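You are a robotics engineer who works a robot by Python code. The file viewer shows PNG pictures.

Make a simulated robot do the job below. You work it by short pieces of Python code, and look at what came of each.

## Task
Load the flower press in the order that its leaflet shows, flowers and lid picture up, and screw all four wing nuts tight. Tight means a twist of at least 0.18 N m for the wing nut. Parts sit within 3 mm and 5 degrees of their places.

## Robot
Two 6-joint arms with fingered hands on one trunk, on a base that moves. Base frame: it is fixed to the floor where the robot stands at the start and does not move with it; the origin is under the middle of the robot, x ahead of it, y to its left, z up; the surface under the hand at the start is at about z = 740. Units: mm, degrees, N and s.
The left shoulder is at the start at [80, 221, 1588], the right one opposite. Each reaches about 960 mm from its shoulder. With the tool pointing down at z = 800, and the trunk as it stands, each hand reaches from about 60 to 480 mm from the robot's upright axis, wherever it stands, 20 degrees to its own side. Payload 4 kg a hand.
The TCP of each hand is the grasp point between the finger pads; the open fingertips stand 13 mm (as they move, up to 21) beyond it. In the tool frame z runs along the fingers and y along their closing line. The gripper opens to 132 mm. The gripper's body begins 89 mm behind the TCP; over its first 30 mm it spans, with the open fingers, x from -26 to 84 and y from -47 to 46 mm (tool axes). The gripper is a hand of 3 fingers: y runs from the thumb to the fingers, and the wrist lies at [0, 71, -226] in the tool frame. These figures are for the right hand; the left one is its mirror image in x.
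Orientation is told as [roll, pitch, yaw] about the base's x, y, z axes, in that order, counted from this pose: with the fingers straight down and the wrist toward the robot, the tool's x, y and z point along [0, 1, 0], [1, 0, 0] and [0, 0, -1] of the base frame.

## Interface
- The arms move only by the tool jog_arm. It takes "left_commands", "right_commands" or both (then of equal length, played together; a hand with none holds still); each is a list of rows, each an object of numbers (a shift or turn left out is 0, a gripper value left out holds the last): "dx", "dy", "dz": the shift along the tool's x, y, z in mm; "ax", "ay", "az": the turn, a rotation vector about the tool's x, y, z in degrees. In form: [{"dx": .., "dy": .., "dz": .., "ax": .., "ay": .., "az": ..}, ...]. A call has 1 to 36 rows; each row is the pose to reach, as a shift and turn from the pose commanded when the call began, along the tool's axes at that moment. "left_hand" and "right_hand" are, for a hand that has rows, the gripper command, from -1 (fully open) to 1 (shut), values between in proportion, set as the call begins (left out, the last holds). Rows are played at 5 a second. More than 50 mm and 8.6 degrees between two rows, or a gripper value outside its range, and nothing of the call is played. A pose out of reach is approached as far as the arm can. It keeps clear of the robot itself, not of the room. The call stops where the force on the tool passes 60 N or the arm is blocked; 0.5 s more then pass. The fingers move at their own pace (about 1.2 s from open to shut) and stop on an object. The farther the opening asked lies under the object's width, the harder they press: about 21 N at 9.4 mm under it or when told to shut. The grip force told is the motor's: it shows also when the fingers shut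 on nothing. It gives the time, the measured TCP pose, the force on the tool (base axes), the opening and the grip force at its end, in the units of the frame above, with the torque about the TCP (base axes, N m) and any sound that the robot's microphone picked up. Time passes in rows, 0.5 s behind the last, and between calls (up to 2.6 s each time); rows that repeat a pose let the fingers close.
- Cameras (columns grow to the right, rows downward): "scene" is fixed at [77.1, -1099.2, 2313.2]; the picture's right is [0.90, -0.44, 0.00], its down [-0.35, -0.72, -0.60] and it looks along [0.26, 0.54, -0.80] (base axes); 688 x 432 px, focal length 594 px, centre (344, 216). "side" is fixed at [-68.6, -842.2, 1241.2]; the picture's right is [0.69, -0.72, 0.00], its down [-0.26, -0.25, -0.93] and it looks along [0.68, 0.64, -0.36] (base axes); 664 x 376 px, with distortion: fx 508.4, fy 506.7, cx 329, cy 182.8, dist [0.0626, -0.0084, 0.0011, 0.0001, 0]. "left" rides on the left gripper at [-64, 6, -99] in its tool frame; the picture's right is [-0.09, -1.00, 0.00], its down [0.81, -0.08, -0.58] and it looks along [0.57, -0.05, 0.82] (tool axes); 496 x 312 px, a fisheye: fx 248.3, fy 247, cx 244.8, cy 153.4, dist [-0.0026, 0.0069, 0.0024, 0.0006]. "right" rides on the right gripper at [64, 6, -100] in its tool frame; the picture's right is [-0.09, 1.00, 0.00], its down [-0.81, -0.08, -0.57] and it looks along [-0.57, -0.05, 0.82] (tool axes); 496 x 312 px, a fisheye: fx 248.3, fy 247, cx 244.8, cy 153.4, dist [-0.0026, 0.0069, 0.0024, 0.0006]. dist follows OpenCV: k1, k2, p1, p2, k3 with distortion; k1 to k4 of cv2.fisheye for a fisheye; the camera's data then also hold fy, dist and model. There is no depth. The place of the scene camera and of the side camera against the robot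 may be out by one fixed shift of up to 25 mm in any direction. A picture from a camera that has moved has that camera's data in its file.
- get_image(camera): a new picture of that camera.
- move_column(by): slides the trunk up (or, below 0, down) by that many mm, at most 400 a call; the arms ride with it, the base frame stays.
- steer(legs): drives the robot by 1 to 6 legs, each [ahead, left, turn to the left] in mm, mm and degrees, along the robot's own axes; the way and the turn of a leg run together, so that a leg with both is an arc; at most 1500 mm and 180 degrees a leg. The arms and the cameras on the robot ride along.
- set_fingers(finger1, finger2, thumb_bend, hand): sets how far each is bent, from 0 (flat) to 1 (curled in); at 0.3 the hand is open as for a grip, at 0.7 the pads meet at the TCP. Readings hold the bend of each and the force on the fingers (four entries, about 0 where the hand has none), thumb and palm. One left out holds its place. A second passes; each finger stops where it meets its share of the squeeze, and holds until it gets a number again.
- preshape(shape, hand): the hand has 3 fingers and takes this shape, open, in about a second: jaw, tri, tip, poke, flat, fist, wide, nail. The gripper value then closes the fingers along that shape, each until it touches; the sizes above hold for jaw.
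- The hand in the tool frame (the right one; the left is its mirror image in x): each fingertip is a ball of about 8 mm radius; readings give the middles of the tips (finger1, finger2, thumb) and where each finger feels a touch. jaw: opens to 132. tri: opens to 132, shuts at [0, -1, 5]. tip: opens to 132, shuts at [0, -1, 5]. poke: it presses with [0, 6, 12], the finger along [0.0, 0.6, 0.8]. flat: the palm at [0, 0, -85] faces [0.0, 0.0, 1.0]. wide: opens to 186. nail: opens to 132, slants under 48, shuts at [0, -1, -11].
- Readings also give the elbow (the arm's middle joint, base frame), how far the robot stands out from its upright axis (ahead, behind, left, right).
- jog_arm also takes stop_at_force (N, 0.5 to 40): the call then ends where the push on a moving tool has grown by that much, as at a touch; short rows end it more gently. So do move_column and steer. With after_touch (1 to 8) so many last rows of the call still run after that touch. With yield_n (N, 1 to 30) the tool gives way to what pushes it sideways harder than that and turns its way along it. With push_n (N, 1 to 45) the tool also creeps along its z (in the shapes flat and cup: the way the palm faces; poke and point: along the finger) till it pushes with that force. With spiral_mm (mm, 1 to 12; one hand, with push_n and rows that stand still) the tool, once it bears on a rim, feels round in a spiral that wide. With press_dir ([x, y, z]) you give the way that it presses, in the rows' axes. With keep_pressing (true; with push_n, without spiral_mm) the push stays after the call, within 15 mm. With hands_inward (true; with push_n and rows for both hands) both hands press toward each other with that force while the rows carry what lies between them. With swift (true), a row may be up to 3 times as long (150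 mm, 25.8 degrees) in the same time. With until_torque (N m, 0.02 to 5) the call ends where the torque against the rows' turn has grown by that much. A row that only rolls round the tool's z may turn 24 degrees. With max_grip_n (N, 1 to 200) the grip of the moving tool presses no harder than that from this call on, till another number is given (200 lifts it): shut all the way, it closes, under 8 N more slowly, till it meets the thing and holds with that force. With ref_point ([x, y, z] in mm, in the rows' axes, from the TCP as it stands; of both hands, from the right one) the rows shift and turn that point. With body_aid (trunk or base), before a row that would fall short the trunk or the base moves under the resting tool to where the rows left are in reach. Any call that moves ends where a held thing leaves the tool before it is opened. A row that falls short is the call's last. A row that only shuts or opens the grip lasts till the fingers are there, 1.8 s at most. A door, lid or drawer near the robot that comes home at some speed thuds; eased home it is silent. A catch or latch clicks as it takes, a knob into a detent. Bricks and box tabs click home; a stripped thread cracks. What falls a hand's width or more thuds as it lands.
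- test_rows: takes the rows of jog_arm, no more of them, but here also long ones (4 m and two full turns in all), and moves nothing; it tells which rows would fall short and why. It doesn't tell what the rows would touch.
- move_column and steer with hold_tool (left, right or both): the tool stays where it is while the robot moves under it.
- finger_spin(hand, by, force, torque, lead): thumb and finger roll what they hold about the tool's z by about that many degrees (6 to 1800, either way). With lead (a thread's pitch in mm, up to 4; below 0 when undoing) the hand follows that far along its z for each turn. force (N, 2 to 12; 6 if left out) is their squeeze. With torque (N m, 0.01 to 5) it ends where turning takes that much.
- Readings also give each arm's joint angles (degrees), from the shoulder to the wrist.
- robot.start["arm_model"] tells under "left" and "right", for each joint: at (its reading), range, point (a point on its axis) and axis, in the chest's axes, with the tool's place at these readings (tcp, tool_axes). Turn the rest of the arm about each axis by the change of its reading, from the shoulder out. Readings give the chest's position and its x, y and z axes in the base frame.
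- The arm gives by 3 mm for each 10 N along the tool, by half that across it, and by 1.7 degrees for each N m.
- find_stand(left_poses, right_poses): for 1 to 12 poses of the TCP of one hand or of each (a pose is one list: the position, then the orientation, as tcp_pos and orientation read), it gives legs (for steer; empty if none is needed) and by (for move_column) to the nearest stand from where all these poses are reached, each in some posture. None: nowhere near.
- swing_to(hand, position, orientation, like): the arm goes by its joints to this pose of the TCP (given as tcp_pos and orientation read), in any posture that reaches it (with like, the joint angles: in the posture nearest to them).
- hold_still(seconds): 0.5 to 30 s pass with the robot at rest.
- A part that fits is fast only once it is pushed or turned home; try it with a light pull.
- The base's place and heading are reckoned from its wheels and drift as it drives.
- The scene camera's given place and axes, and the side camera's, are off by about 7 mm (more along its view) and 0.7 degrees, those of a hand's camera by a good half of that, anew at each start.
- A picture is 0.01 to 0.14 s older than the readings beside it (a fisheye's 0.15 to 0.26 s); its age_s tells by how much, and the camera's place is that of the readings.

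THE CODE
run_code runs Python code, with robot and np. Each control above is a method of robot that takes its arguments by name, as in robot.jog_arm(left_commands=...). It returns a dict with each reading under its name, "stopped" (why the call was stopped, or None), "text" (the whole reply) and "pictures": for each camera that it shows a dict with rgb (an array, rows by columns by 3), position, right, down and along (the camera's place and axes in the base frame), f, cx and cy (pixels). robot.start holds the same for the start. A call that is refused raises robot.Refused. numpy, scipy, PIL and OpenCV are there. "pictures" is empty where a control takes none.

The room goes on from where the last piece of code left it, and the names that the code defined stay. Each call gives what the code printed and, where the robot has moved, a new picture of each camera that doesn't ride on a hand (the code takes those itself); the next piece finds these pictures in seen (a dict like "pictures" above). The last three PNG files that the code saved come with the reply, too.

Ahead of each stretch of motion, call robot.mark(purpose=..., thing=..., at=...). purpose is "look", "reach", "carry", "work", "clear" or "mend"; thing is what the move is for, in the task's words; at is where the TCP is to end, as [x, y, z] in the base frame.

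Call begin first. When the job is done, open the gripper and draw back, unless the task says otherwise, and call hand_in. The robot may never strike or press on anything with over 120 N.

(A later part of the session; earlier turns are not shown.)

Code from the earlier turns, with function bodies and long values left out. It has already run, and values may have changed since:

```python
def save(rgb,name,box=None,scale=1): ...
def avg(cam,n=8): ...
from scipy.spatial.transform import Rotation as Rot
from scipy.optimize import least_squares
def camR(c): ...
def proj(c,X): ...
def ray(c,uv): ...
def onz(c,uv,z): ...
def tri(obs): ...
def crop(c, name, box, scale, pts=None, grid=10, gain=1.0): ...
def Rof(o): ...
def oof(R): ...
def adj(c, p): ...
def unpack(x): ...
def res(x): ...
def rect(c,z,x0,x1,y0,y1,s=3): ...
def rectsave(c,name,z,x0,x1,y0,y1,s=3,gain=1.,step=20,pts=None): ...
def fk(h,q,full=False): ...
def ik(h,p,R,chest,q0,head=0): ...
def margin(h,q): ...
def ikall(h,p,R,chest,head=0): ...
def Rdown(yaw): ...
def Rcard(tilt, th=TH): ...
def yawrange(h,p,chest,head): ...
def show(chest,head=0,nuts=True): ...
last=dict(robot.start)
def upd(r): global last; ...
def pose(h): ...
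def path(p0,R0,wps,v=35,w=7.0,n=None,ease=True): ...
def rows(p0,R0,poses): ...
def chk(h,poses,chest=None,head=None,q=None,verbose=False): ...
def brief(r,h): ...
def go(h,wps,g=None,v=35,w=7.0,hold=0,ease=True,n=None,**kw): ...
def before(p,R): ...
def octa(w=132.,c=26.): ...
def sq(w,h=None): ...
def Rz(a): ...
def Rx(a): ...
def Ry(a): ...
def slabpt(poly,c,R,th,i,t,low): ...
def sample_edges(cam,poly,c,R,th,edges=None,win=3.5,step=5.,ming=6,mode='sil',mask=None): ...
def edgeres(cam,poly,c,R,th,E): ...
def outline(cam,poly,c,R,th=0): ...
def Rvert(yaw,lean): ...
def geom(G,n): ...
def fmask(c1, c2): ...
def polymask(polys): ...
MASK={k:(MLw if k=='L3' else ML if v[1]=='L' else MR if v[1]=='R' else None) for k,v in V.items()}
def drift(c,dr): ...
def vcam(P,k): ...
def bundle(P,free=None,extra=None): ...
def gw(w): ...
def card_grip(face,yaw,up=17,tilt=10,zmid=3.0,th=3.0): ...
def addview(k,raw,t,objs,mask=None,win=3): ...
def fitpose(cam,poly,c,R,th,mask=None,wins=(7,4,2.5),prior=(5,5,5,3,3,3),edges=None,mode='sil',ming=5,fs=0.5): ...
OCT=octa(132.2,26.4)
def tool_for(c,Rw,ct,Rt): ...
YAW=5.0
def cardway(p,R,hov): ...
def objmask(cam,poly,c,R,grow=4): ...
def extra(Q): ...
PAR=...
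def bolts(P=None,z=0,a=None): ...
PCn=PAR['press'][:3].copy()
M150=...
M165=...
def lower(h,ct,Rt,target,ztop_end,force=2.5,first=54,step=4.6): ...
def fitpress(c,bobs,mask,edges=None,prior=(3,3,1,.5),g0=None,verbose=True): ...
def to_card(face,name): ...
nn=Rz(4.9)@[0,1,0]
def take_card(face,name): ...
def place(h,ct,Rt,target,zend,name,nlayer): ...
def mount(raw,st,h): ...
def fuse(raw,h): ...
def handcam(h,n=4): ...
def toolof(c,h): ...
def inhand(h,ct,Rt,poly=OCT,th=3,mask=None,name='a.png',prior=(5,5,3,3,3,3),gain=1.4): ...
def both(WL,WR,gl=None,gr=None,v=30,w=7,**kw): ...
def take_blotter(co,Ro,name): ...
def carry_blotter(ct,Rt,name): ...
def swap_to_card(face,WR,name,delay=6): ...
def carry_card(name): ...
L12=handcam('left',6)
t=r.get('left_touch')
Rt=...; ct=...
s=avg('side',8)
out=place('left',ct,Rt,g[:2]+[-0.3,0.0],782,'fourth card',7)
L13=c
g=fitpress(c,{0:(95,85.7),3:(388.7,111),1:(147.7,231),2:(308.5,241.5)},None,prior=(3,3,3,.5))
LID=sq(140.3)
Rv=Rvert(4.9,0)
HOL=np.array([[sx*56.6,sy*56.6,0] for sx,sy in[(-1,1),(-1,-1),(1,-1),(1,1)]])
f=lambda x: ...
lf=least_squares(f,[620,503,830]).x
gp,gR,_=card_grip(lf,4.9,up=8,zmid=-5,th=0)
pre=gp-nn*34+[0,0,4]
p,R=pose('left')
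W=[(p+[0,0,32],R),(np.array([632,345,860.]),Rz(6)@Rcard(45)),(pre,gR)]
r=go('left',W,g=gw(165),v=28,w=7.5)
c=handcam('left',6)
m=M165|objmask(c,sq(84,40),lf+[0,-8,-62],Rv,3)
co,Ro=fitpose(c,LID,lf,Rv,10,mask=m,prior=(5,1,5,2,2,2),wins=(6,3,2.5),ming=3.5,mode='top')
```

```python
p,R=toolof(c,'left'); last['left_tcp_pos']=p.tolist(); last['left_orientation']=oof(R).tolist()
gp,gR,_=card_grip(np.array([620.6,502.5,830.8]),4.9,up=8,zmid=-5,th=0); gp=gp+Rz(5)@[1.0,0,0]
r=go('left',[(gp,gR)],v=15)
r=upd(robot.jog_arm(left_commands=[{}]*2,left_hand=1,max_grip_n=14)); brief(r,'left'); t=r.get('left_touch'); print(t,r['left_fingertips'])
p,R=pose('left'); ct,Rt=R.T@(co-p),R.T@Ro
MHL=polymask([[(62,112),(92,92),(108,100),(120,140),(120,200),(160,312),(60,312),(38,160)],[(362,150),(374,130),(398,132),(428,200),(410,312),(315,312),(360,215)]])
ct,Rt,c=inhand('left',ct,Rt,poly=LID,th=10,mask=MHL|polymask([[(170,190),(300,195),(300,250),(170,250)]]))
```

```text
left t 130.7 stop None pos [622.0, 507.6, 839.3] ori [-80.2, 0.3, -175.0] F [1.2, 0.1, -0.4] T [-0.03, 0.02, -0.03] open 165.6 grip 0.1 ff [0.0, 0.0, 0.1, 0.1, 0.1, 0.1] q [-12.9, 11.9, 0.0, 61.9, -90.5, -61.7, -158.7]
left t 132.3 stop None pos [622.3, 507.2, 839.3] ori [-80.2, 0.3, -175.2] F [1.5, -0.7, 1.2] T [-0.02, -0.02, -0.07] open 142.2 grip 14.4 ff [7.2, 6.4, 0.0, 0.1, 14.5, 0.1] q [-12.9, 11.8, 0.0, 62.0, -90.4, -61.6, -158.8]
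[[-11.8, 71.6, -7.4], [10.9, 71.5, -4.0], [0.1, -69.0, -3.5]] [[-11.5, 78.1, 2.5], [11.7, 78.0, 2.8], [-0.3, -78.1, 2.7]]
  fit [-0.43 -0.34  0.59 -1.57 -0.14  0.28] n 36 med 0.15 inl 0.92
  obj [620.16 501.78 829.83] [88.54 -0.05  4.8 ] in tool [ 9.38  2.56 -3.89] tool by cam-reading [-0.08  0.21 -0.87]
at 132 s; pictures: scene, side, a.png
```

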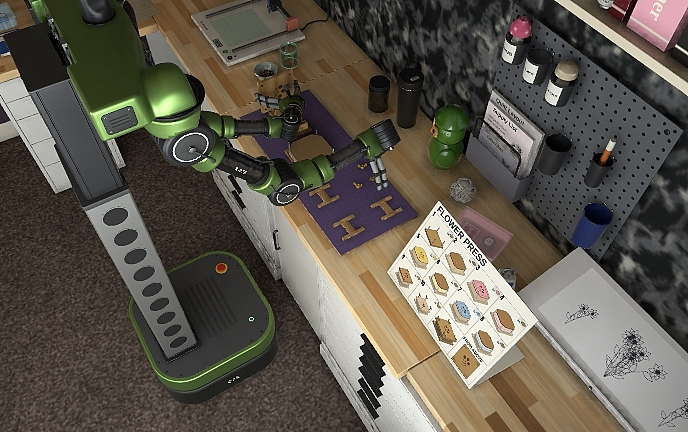

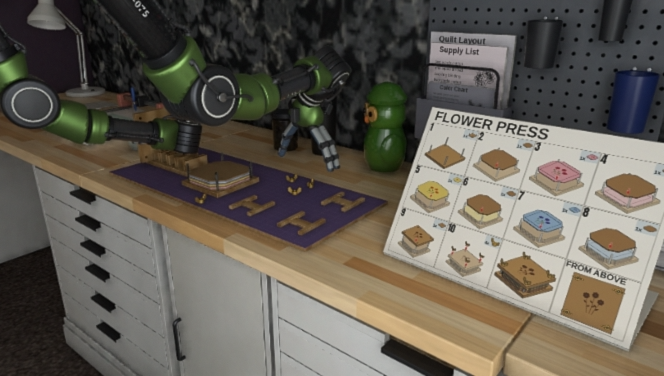

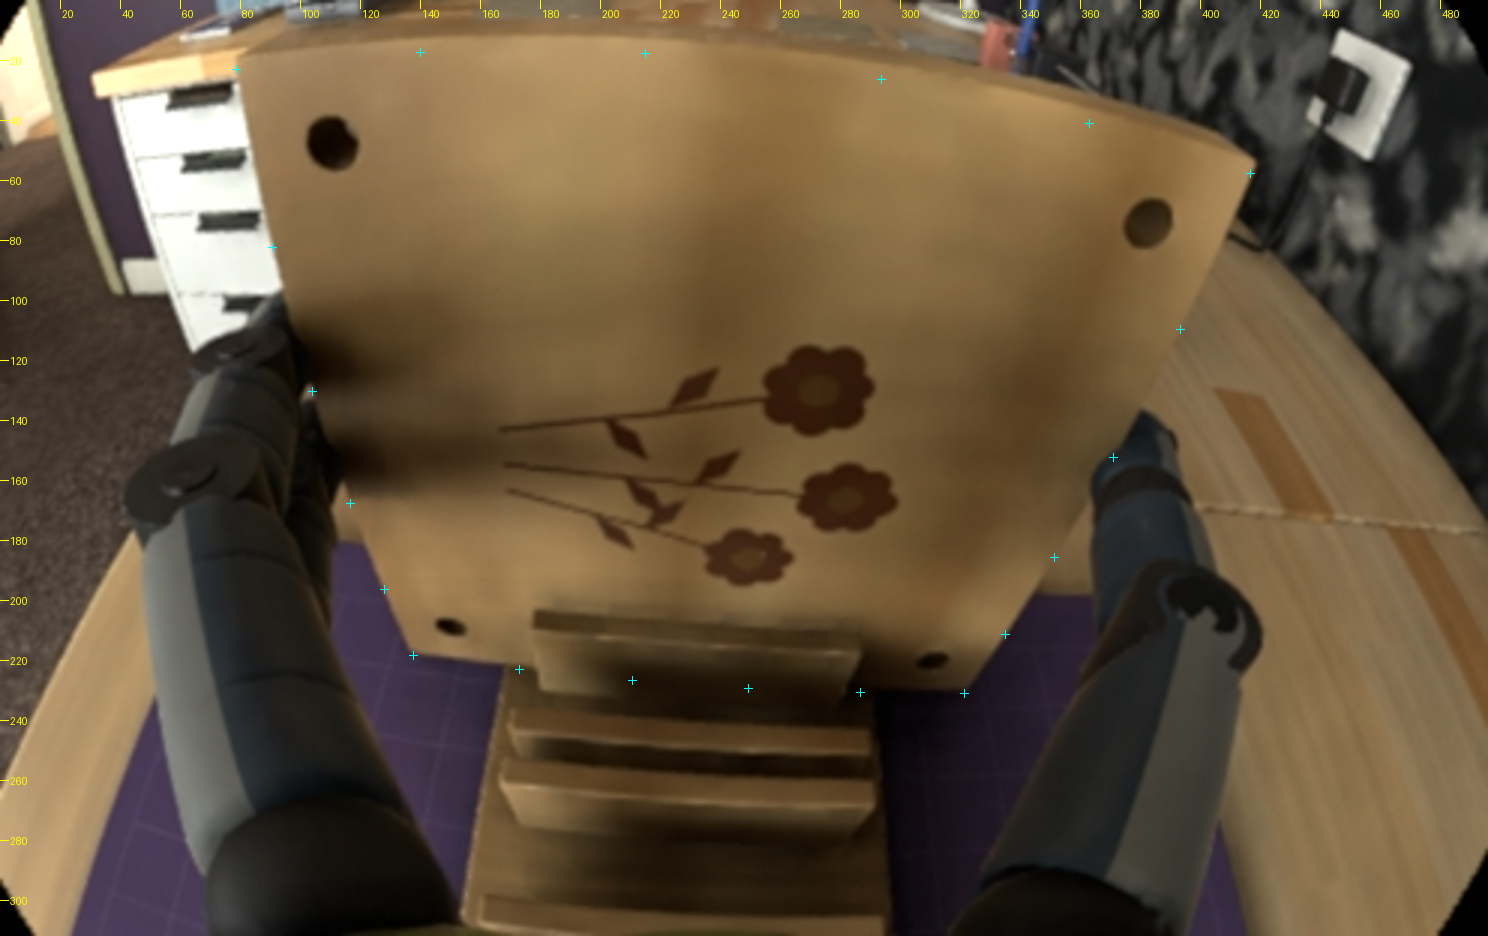

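```python
HOL=np.array([[sx*56.4,sy*56.4,0] for sx,sy in[(-1,1),(-1,-1),(1,-1),(1,1)]])
def fitlid(c,co,Ro,mask,verbose=True):
    circ=np.array([[np.cos(a),np.sin(a)] for a in np.arange(12)*np.pi/6])*4.1
    p=np.zeros(6); ap=lambda p:(co+Ro@p[:3],Ro@Rot.from_rotvec(np.radians(p[3:])).as_matrix())
    for win in(5,3,2,1.5):
        cq,Rq=ap(p)
        E=sample_edges(c,LID,cq,Rq,10,win=win+1,mask=mask,mode='top',edges=[0,2,3],ming=4)
        H=[sample_edges(c,circ,cq+Rq@h,Rq,0,win=min(win,3 if i in(0,3) else 1.5),mode='top',ming=4) for i,h in enumerate(HOL)]
        def f(p):
            cq,Rq=ap(p); return np.r_[edgeres(c,LID,cq,Rq,10,E),np.concatenate([0.7*edgeres(c,circ,cq+Rq@h,Rq,0,e) for h,e in zip(HOL,H)]),p/5]
        p=least_squares(f,p,loss='cauchy',f_scale=0.6).x
    rr=f(p)[:-6]; cq,Rq=ap(p)
    if verbose: print('  lid',cq,Rot.from_matrix(Rq).as_euler('xyz',degrees=True),len(E),[len(e) for e in H],np.median(np.abs(rr)))
    return cq,Rq
p,R=pose('left'); co,Ro=fitlid(c,p+R@ct+[0,0,1],Rvert(4.9,0),MHL|polymask([[(170,190),(300,195),(300,250),(170,250)]]))
ct,Rt=R.T@(co-p),R.T@Ro; print(ct)
hov=tool_for(PCn+[-0.3,-0.5,70],Rz(YAW),ct,Rt); print(hov[0],oof(hov[1]))
back=-nn; ax=Rz(YAW)@[1,0,0]; roll=lambda a: Rot.from_rotvec(-np.radians(a)*ax).as_matrix()@R
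W=[(p+[0,0,17],R),(p+[0,0,36]+back*3,R),(p+[6,0,40]+back*90,Rz(3)@roll(16)),(p+[8,0,38]+back*175,Rz(3)@roll(48)),hov]
ps=path(p,R,W,v=22,w=6); chk('left',ps)
print('lowest edge',[int((pp+RR@ct+np.c_[LID,np.full(4,-10)]@(RR@Rt).T)[:,2].min()) for pp,RR in ps])
t=robot.test_rows(left_commands=rows(p,R,ps))['text']; print(t[:200])
if 'every row is in reach' in t:
    robot.mark(purpose='carry',thing='lid',at=(hov[0]-[0,0,35]).tolist())
    r=go('left',W,v=22,w=6); print(r.get('left_touch'),r['left_fingertips'])
    c=handcam('left',8); L15=c; p,R=toolof(c,'left'); co,Ro=fitlid(c,p+R@ct,R@Rt,MHL); print(R.T@(co-p))
    crop(c,'a.png',(0,0,496,312),3,gain=1.4,grid=20,pts=np.vstack([outline(c,LID,co,Ro),proj(c,co+HOL@Ro.T),proj(c,bolts()),outline(c,*geom(PAR,'press'))]))
    Rr=handcam('right',8); crop(Rr,'b.png',(0,110,180,280),6,gain=1.8,pts=np.vstack([proj(Rr,co+HOL@Ro.T),proj(Rr,bolts(z=45.5))]))
```

```text
lid [620.19 501.91 831.59] [88.69 -0.04  4.9 ] 19 [24, 24, 24, 24] 0.151069941069974
[ 7.63  2.51 -4.07]
[625.62 232.35 825.27] [   8.51    0.15 -174.78]
left 20 rows; margin 2.6 err 0.0 max step 5.8 end [ -16.    6.   98.   -5.  -64. -160.]
lowest edge [771, 794, 798, 800, 801, 802, 804, 806, 810, 813, 817, 822, 826, 828, 828, 827, 826, 823, 821, 820]
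every row is in reach
left fingertips at the last pose, as now bent (base frame): [[547.0, 237.0, 821.0], [550.0, 213.0, 824.0], [704.0, 240.0, 824.0]]
left t 137.0 stop None pos [626.1, 233.3, 825.2] ori [8.5, 0.4, -174.7] F [0.5, -0.7, -1.2] T [0.03, 0.02, 0.01] open 140.1 grip 14.1 ff [8.2, 6.7, 0.0, 0.0, 14.2, 0.0] q [-16.2, 5.8, 0.0, 98.9, -5.0, -63.7, -159.7]
[[-11.7, 71.1, -6.8], [10.4, 71.4, -2.9], [0.3, -68.5, -4.0]] [[-12.2, 77.8, 3.2], [11.7, 78.0, 2.8], [-0.3, -78.1, 2.7]]
  lid [625.04 225.91 829.58] [-0.05 -0.04  5.07] 35 [24, 24, 24, 24] 0.22230258512970488
[ 7.77  2.23 -3.04]
at 137 s; pictures: scene, side, a.png, b.png
```

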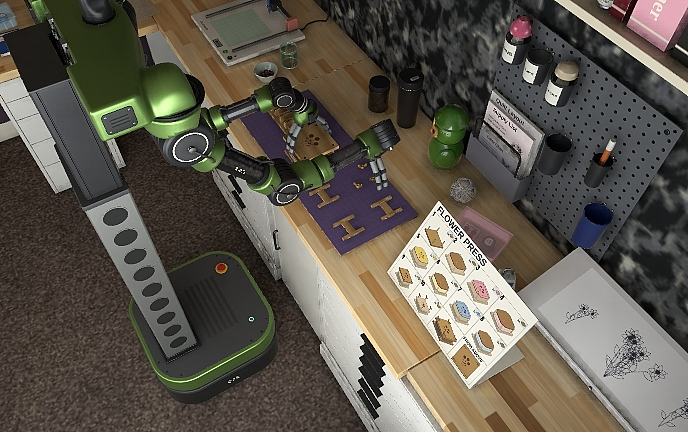

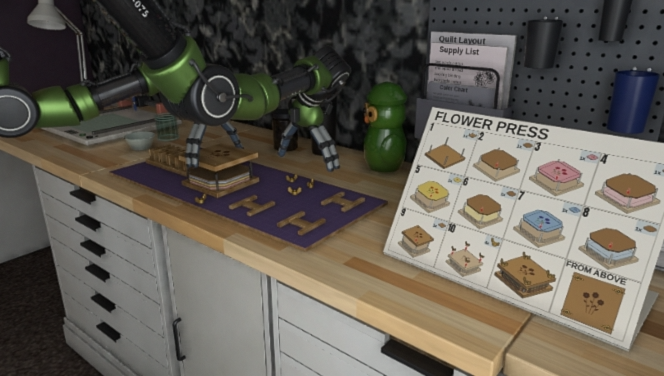

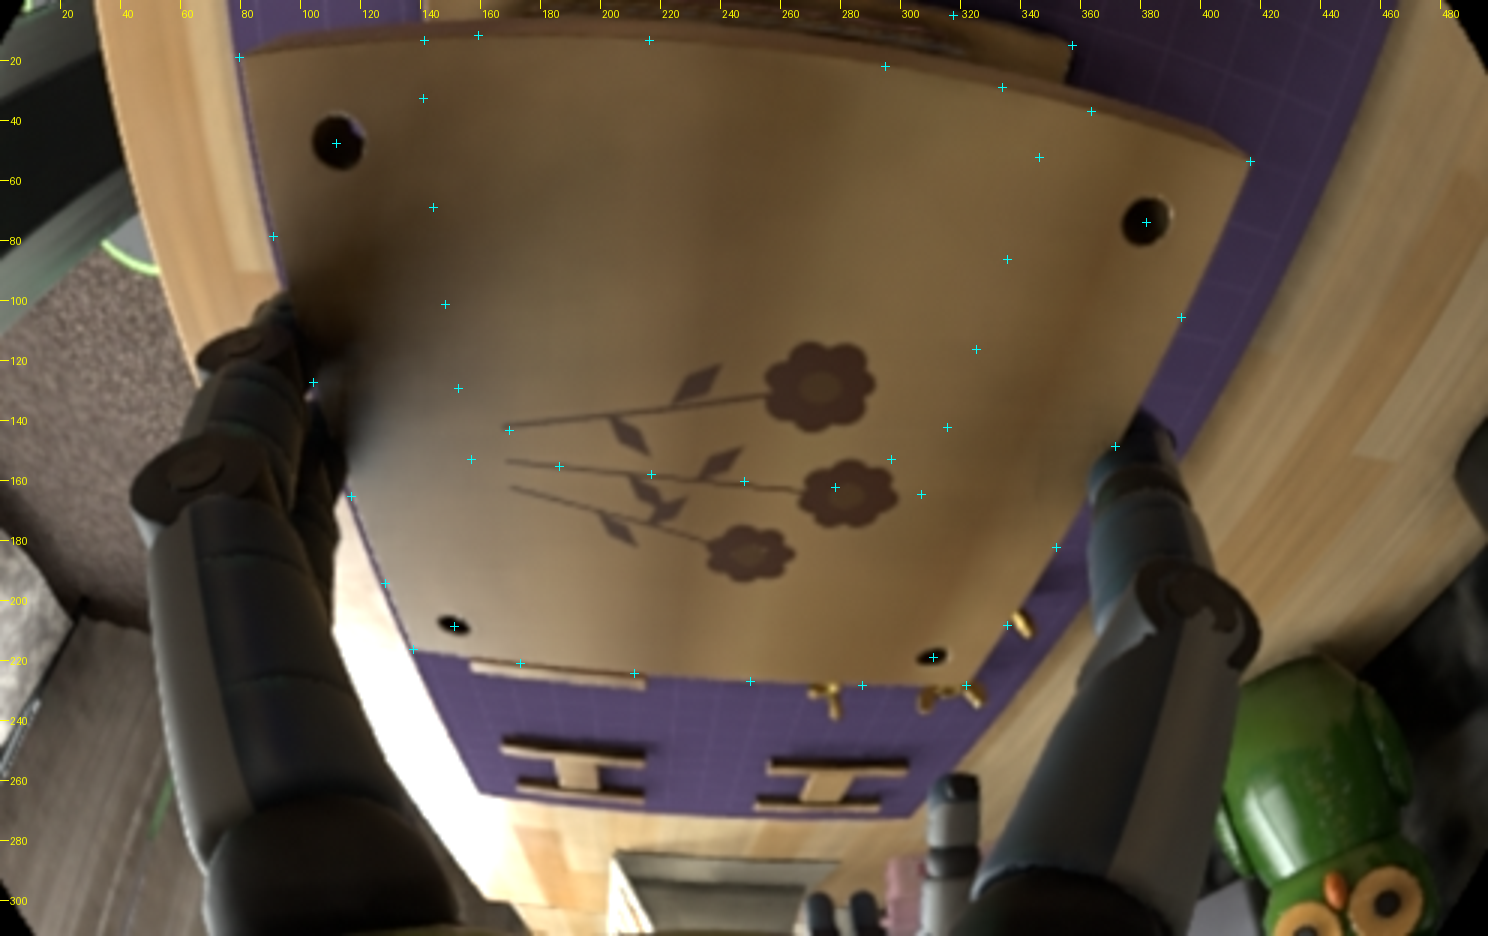

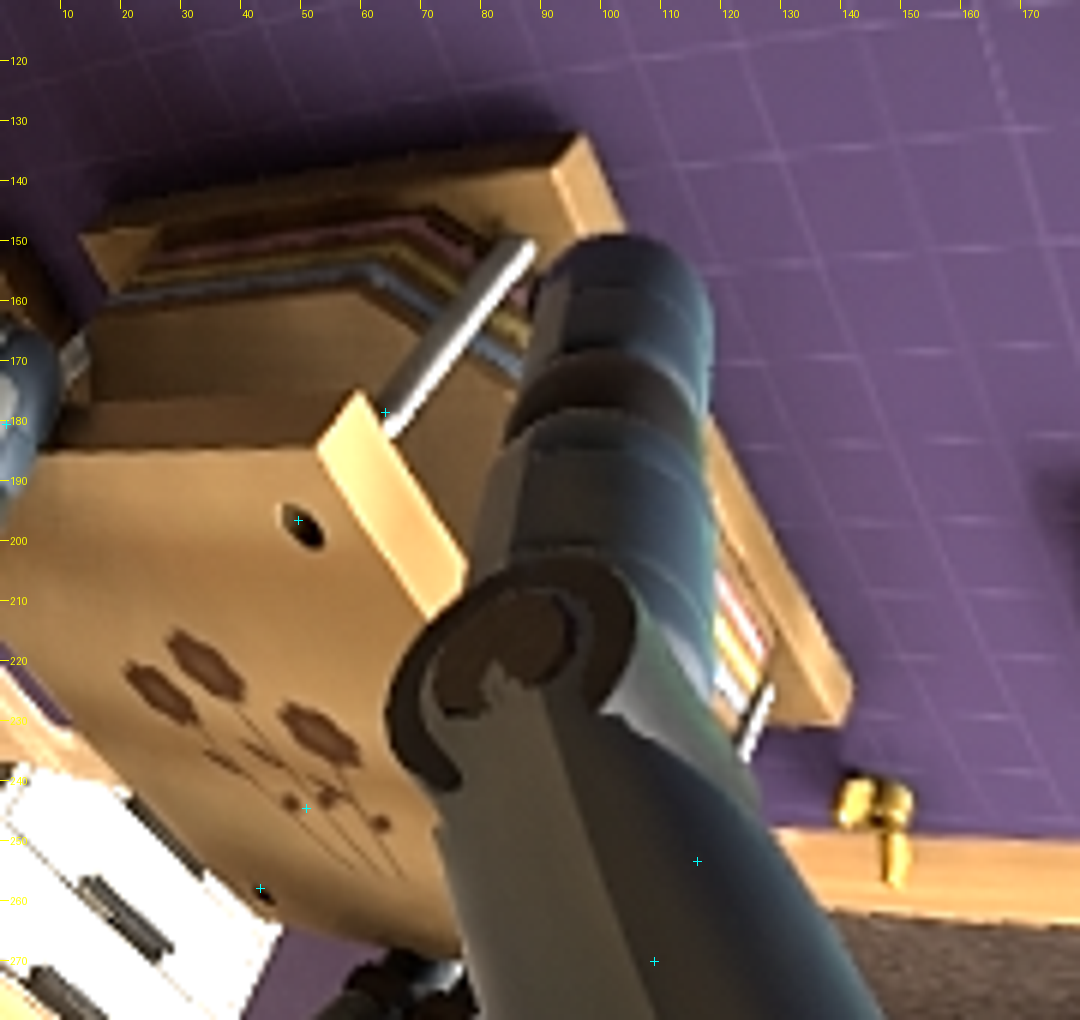

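```python
def fitcam(c,mask,objs=(('mat',None,'sil'),('press',[0,2],'top')),prior=(.8,.8,.8,.12,.12,.12)):
    p=np.zeros(6)
    for win in(4,2.5):
        cq=adj(c,p); E={n:sample_edges(cq,*geom(PAR,n),win=win,mask=mask,edges=ed,mode=md,step=3) for n,ed,md in objs}
        f=lambda p: np.r_[np.concatenate([edgeres(adj(c,p),*geom(PAR,n),E[n])/0.8 for n in E]),p/np.array(prior)]
        p=least_squares(f,p,loss='cauchy',f_scale=1.5).x
    print('  cam',p,{n:len(E[n]) for n in E},np.median(np.abs(f(p)[:-6])))
    return adj(c,p)
c13=fitcam(L13,M150|objmask(L13,OCT,np.array([623.1,224.7,785.6]),Rz(5),8))
g=fitpress(c13,{0:(95,85.7),3:(388.7,111),1:(147.7,231),2:(308.5,241.5)},None,prior=(3,3,3,.5))
c5=fitcam(vcam(PAR,'L5'),MASK['L5']); g=fitpress(c5,{0:(133.3,52.7),3:(360.5,74)},None,prior=(3,3,1,.5))
c15=fitcam(L15,MHL|objmask(L15,LID,co,Ro,7)); co2,Ro2=fitlid(c15,co,Ro,MHL)
crop(c15,'a.png',(230,0,390,60),8,gain=2.5,pts=np.vstack([proj(c15,bolts()),outline(c15,*geom(PAR,'press'))]))
crop(c13,'b.png',(250,0,410,120),8,gain=2.5,pts=np.vstack([proj(c13,bolts()),outline(c13,*geom(PAR,'press'))]))
s=avg('side',16); Sx=vcam(PAR,'S'); Sx['rgb']=s['rgb']
crop(Sx,'c.png',(175,140,270,200),14,gain=2,pts=np.vstack([proj(Sx,bolts(z=45.5)),outline(Sx,LID,co,Ro)]))
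```

```text
cam [ 0.02  0.19 -0.28  0.01  0.14  0.04] {'mat': 29, 'press': 2} 0.26915009055104244
  press [623.76 224.52 761.28   4.95] 0 [-0.41 -0.16 -0.05  0.54  0.92 -0.77  0.24 -0.17]
  cam [-0.29 -0.08 -0.47  0.07  0.05 -0.  ] {'mat': 24, 'press': 2} 0.38018546822384314
  press [623.77 226.35 760.79   4.97] 0 [ 0.19  0.01 -0.18 -0.05]
  cam [ 0.38 -0.01 -0.16  0.16  0.01  0.04] {'mat': 28, 'press': 0} 0.11675611888501872
  lid [625.37 226.35 829.44] [ 0.11 -0.06  5.05] 35 [24, 24, 24, 24] 0.22082506746820363
at 137 s; pictures: a.png, b.png, c.png
```

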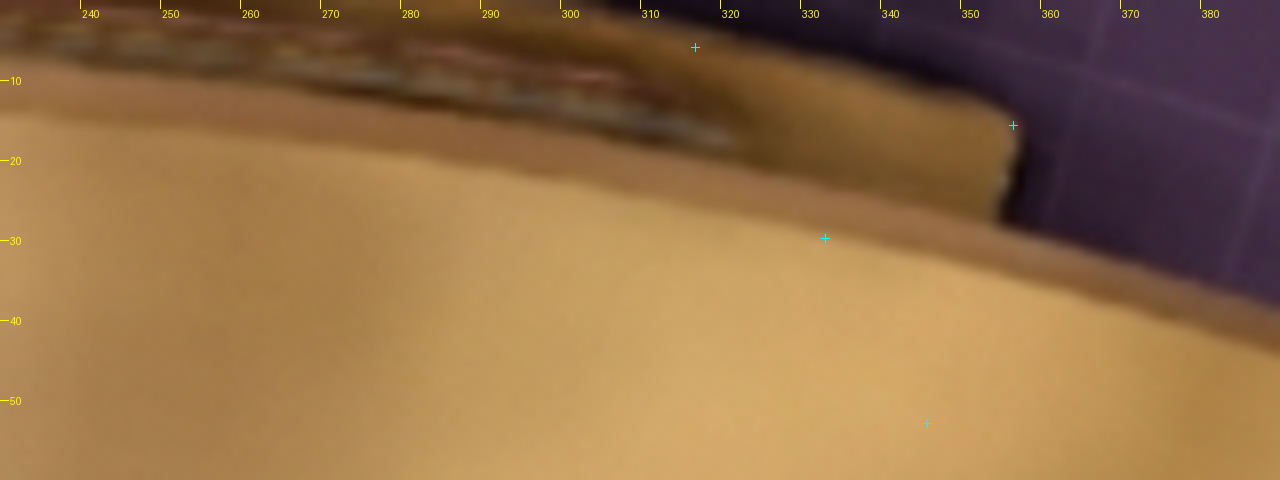

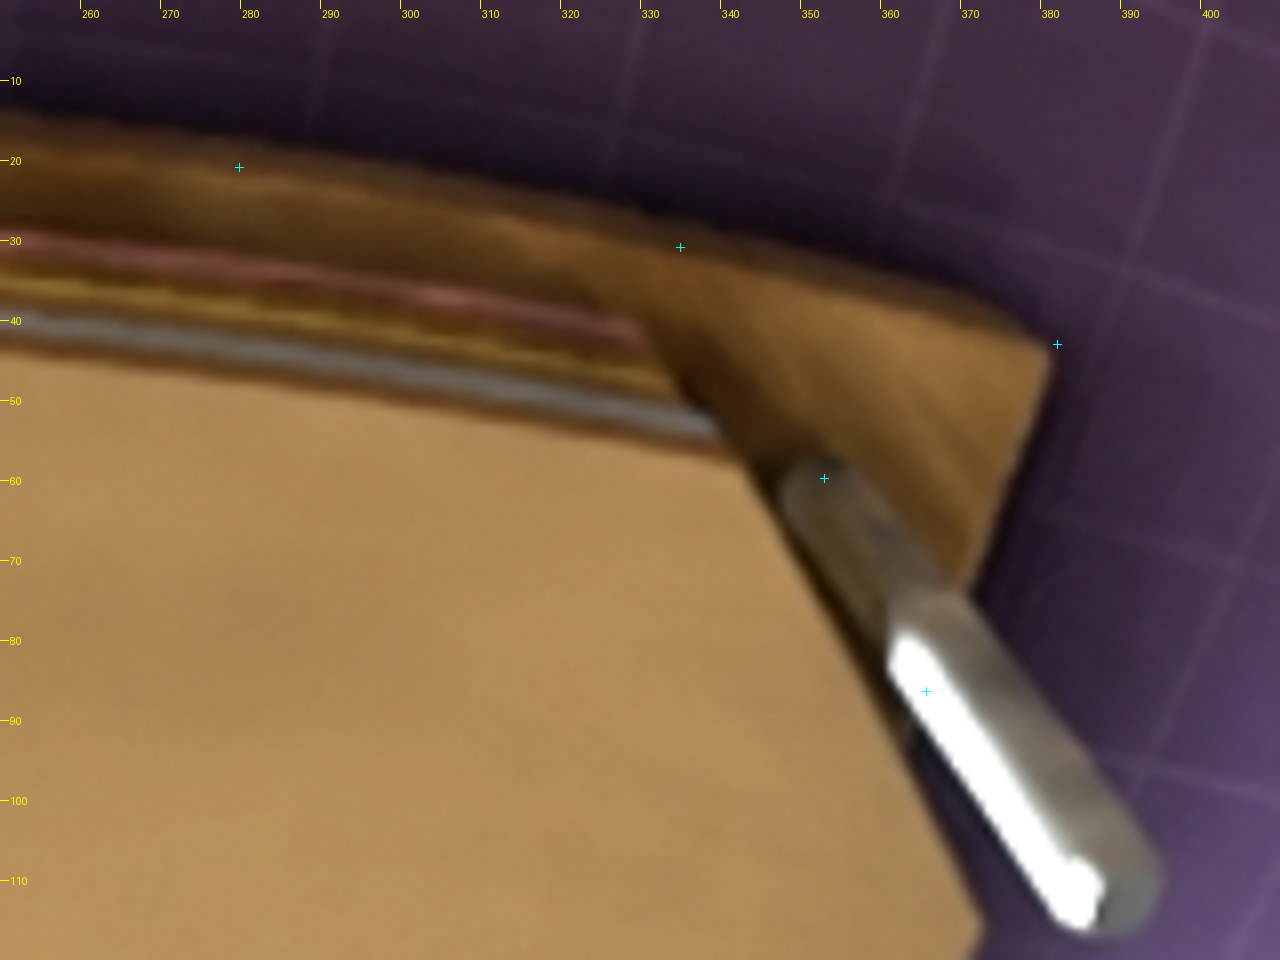

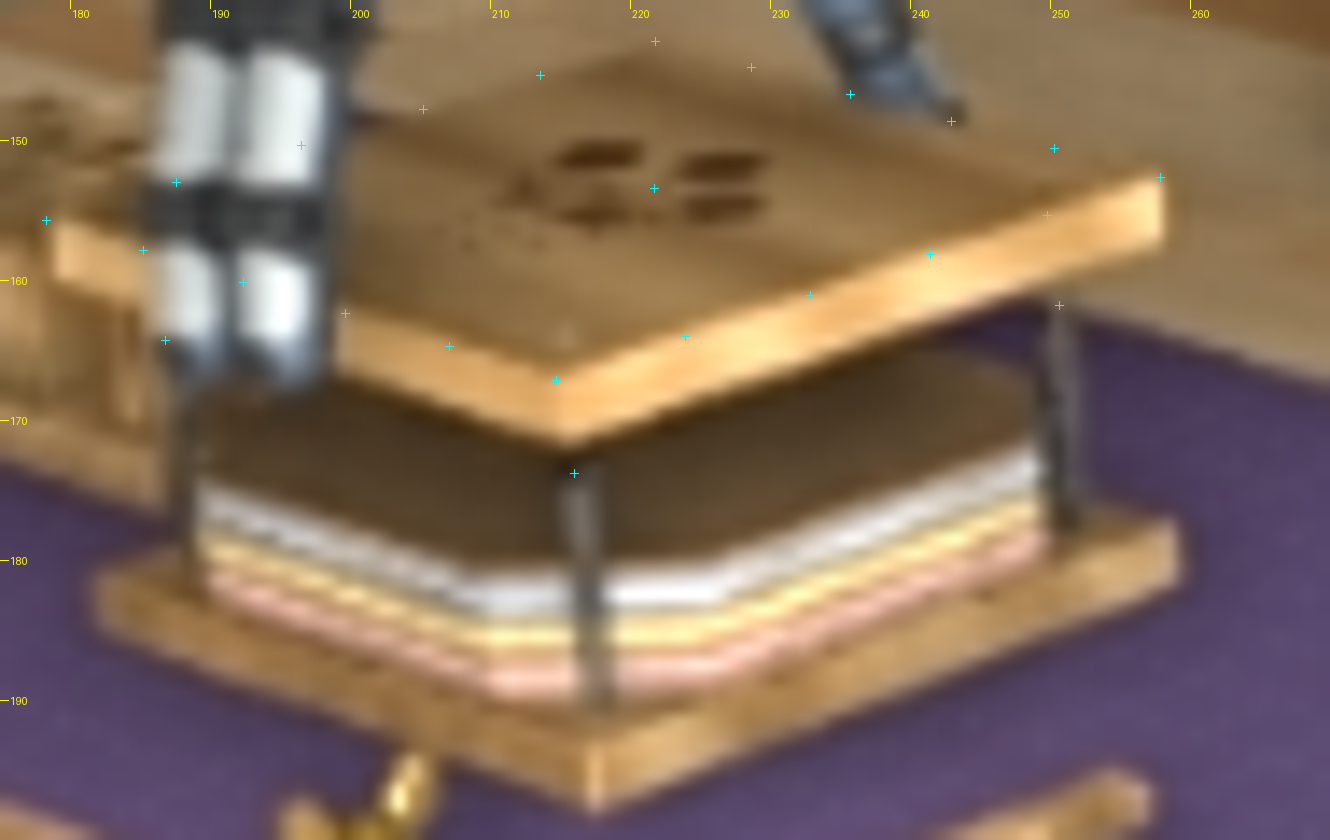

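```python
p,R=pose('left'); d=np.array([-1.2,-0.8,0]); Rn=Rz(-0.1)@R
ps=[(p+d+[0,0,-3],Rn),(p+d+[0,0,-6],Rn)]+[(p+d+[0,0,-z],Rn) for z in np.arange(9,39,3.)]
r=upd(robot.jog_arm(left_commands=rows(p,R,ps),stop_at_force=3)); brief(r,'left'); print(r.get('left_touch'))
c=handcam('left',6); p2,R2=toolof(c,'left'); ct,Rt=toolof(L15,'left')[1].T@(co-toolof(L15,'left')[0]),toolof(L15,'left')[1].T@Ro
co,Ro=fitlid(c,p2+R2@ct,R2@Rt,MHL)
crop(c,'a.png',(0,0,496,312),3,gain=1.4,grid=20,pts=np.vstack([outline(c,LID,co,Ro),proj(c,bolts(z=46))]))
```

```text
left t 140.2 stop stopped in row 12 (left hand): the force on the tool changed by as much as was asked; the commanded pose now lies on the row's line, as far along as the tool got pos [625.6, 231.5, 794.2] ori [8.5, 0.3, -174.6] F [0.5, -0.4, 0.9] T [0.06, -0.1, -0.02] open 140.1 grip 14.0 ff [8.1, 6.5, 0.0, 0.0, 14.1, 0.0] q [-16.2, 5.1, 0.0, 94.4, -5.3, -58.5, -159.1]
[[-11.4, 70.4, -7.2], [10.5, 71.8, -3.2], [0.2, -70.4, -3.4]]
  lid [623.46 224.92 798.  ] [0.02 0.03 5.18] 30 [19, 20, 18, 10] 0.15135140850649373
at 140 s; pictures: scene, side, a.png
```

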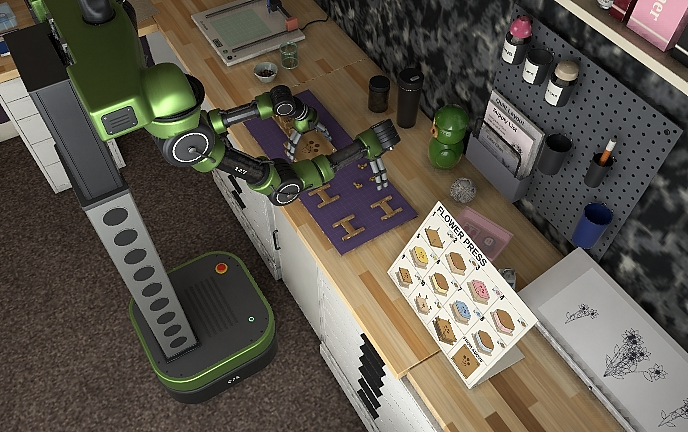

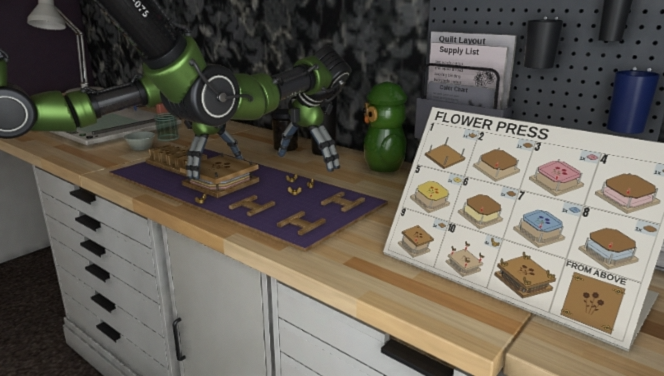

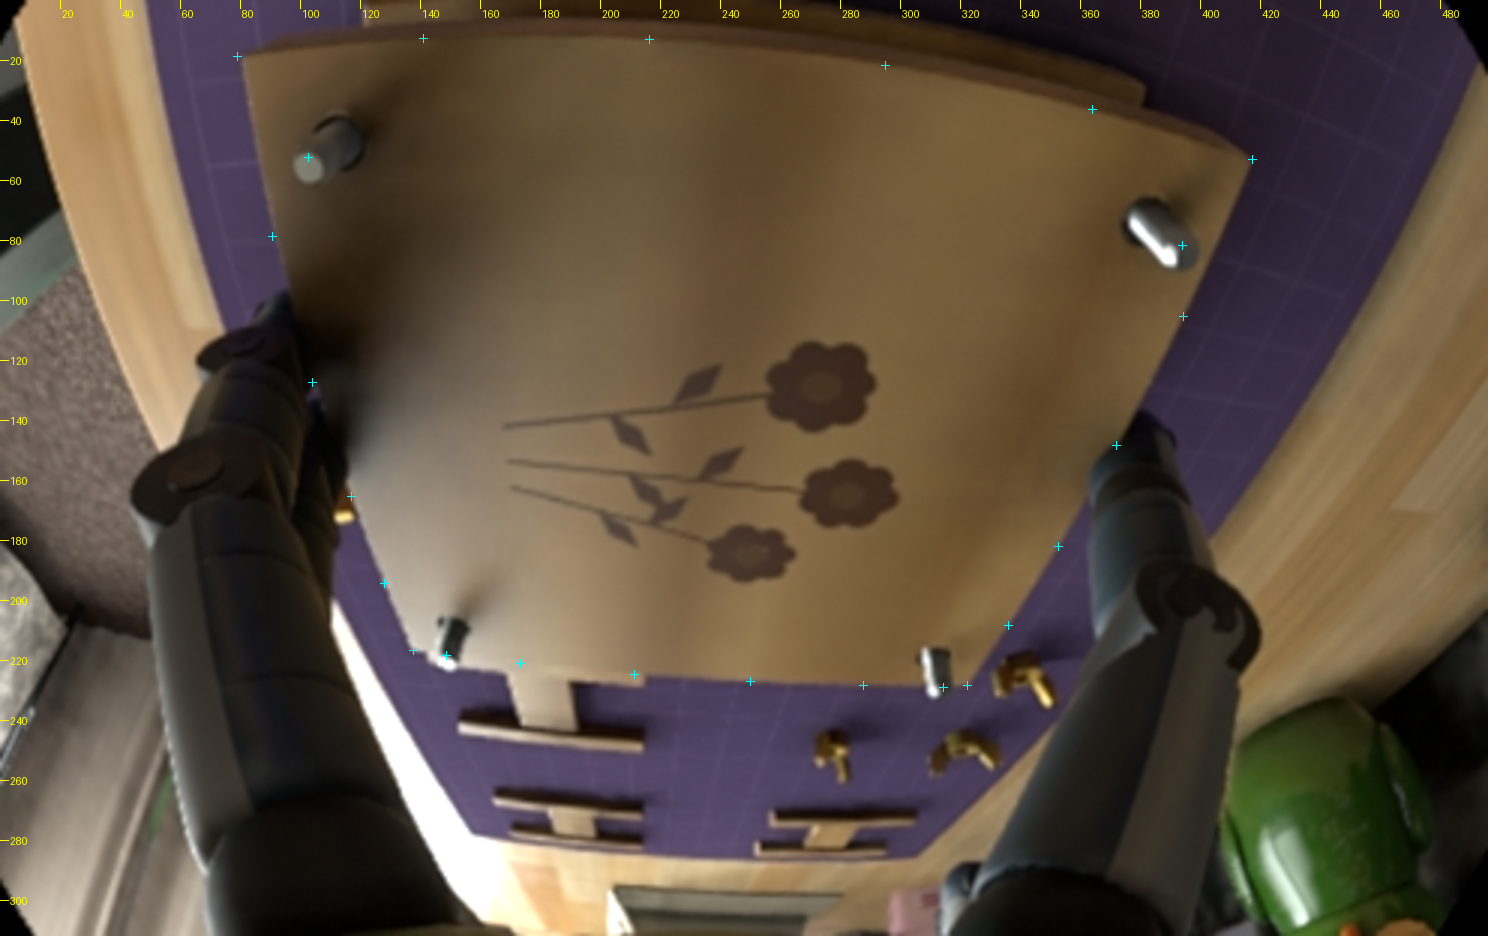

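```python
robot.mark(purpose='clear',thing='lid',at=[610,415,950])
r=upd(robot.jog_arm(left_commands=[{}]*2,left_hand=gw(165))); brief(r,'left')
c=handcam('left',8); L16=c; co,Ro=fitlid(c,co,Ro,M165)
g=fitpress(c,{0:(103,55.7),3:(392.5,83.5),1:(148,220),2:(313,230.5)},None,prior=(3,3,3,.5)); print(co-g[:3])
Rr=handcam('right',16); R12=Rr
crop(Rr,'a.png',(115,25,255,150),9,gain=1.6)
crop(c,'b.png',(260,205,370,275),11,gain=2)
s=avg('side',24); Sx['rgb']=s['rgb']; crop(Sx,'c.png',(278,165,322,200),26,gain=2)
```

```text
left t 141.5 stop None pos [624.4, 231.9, 793.9] ori [8.6, 0.3, -174.6] F [-0.1, -1.0, 0.0] T [-0.01, 0.01, 0.0] open 164.5 grip 0.1 ff [0.1, 0.0, 0.1, 0.0, 0.0, 0.1] q [-16.3, 5.1, 0.0, 94.3, -5.3, -58.6, -159.0]
  lid [623.55 225.   796.95] [-0.33  0.03  4.97] 43 [13, 21, 14, 11] 0.16263814535595641
  press [623.11 224.66 761.01   5.08] 0 [-1.91 -0.1   0.04  0.54  0.14 -0.48  0.18 -0.24]
[ 0.44  0.33 35.94]
at 142 s; pictures: scene, side, a.png, b.png, c.png
```

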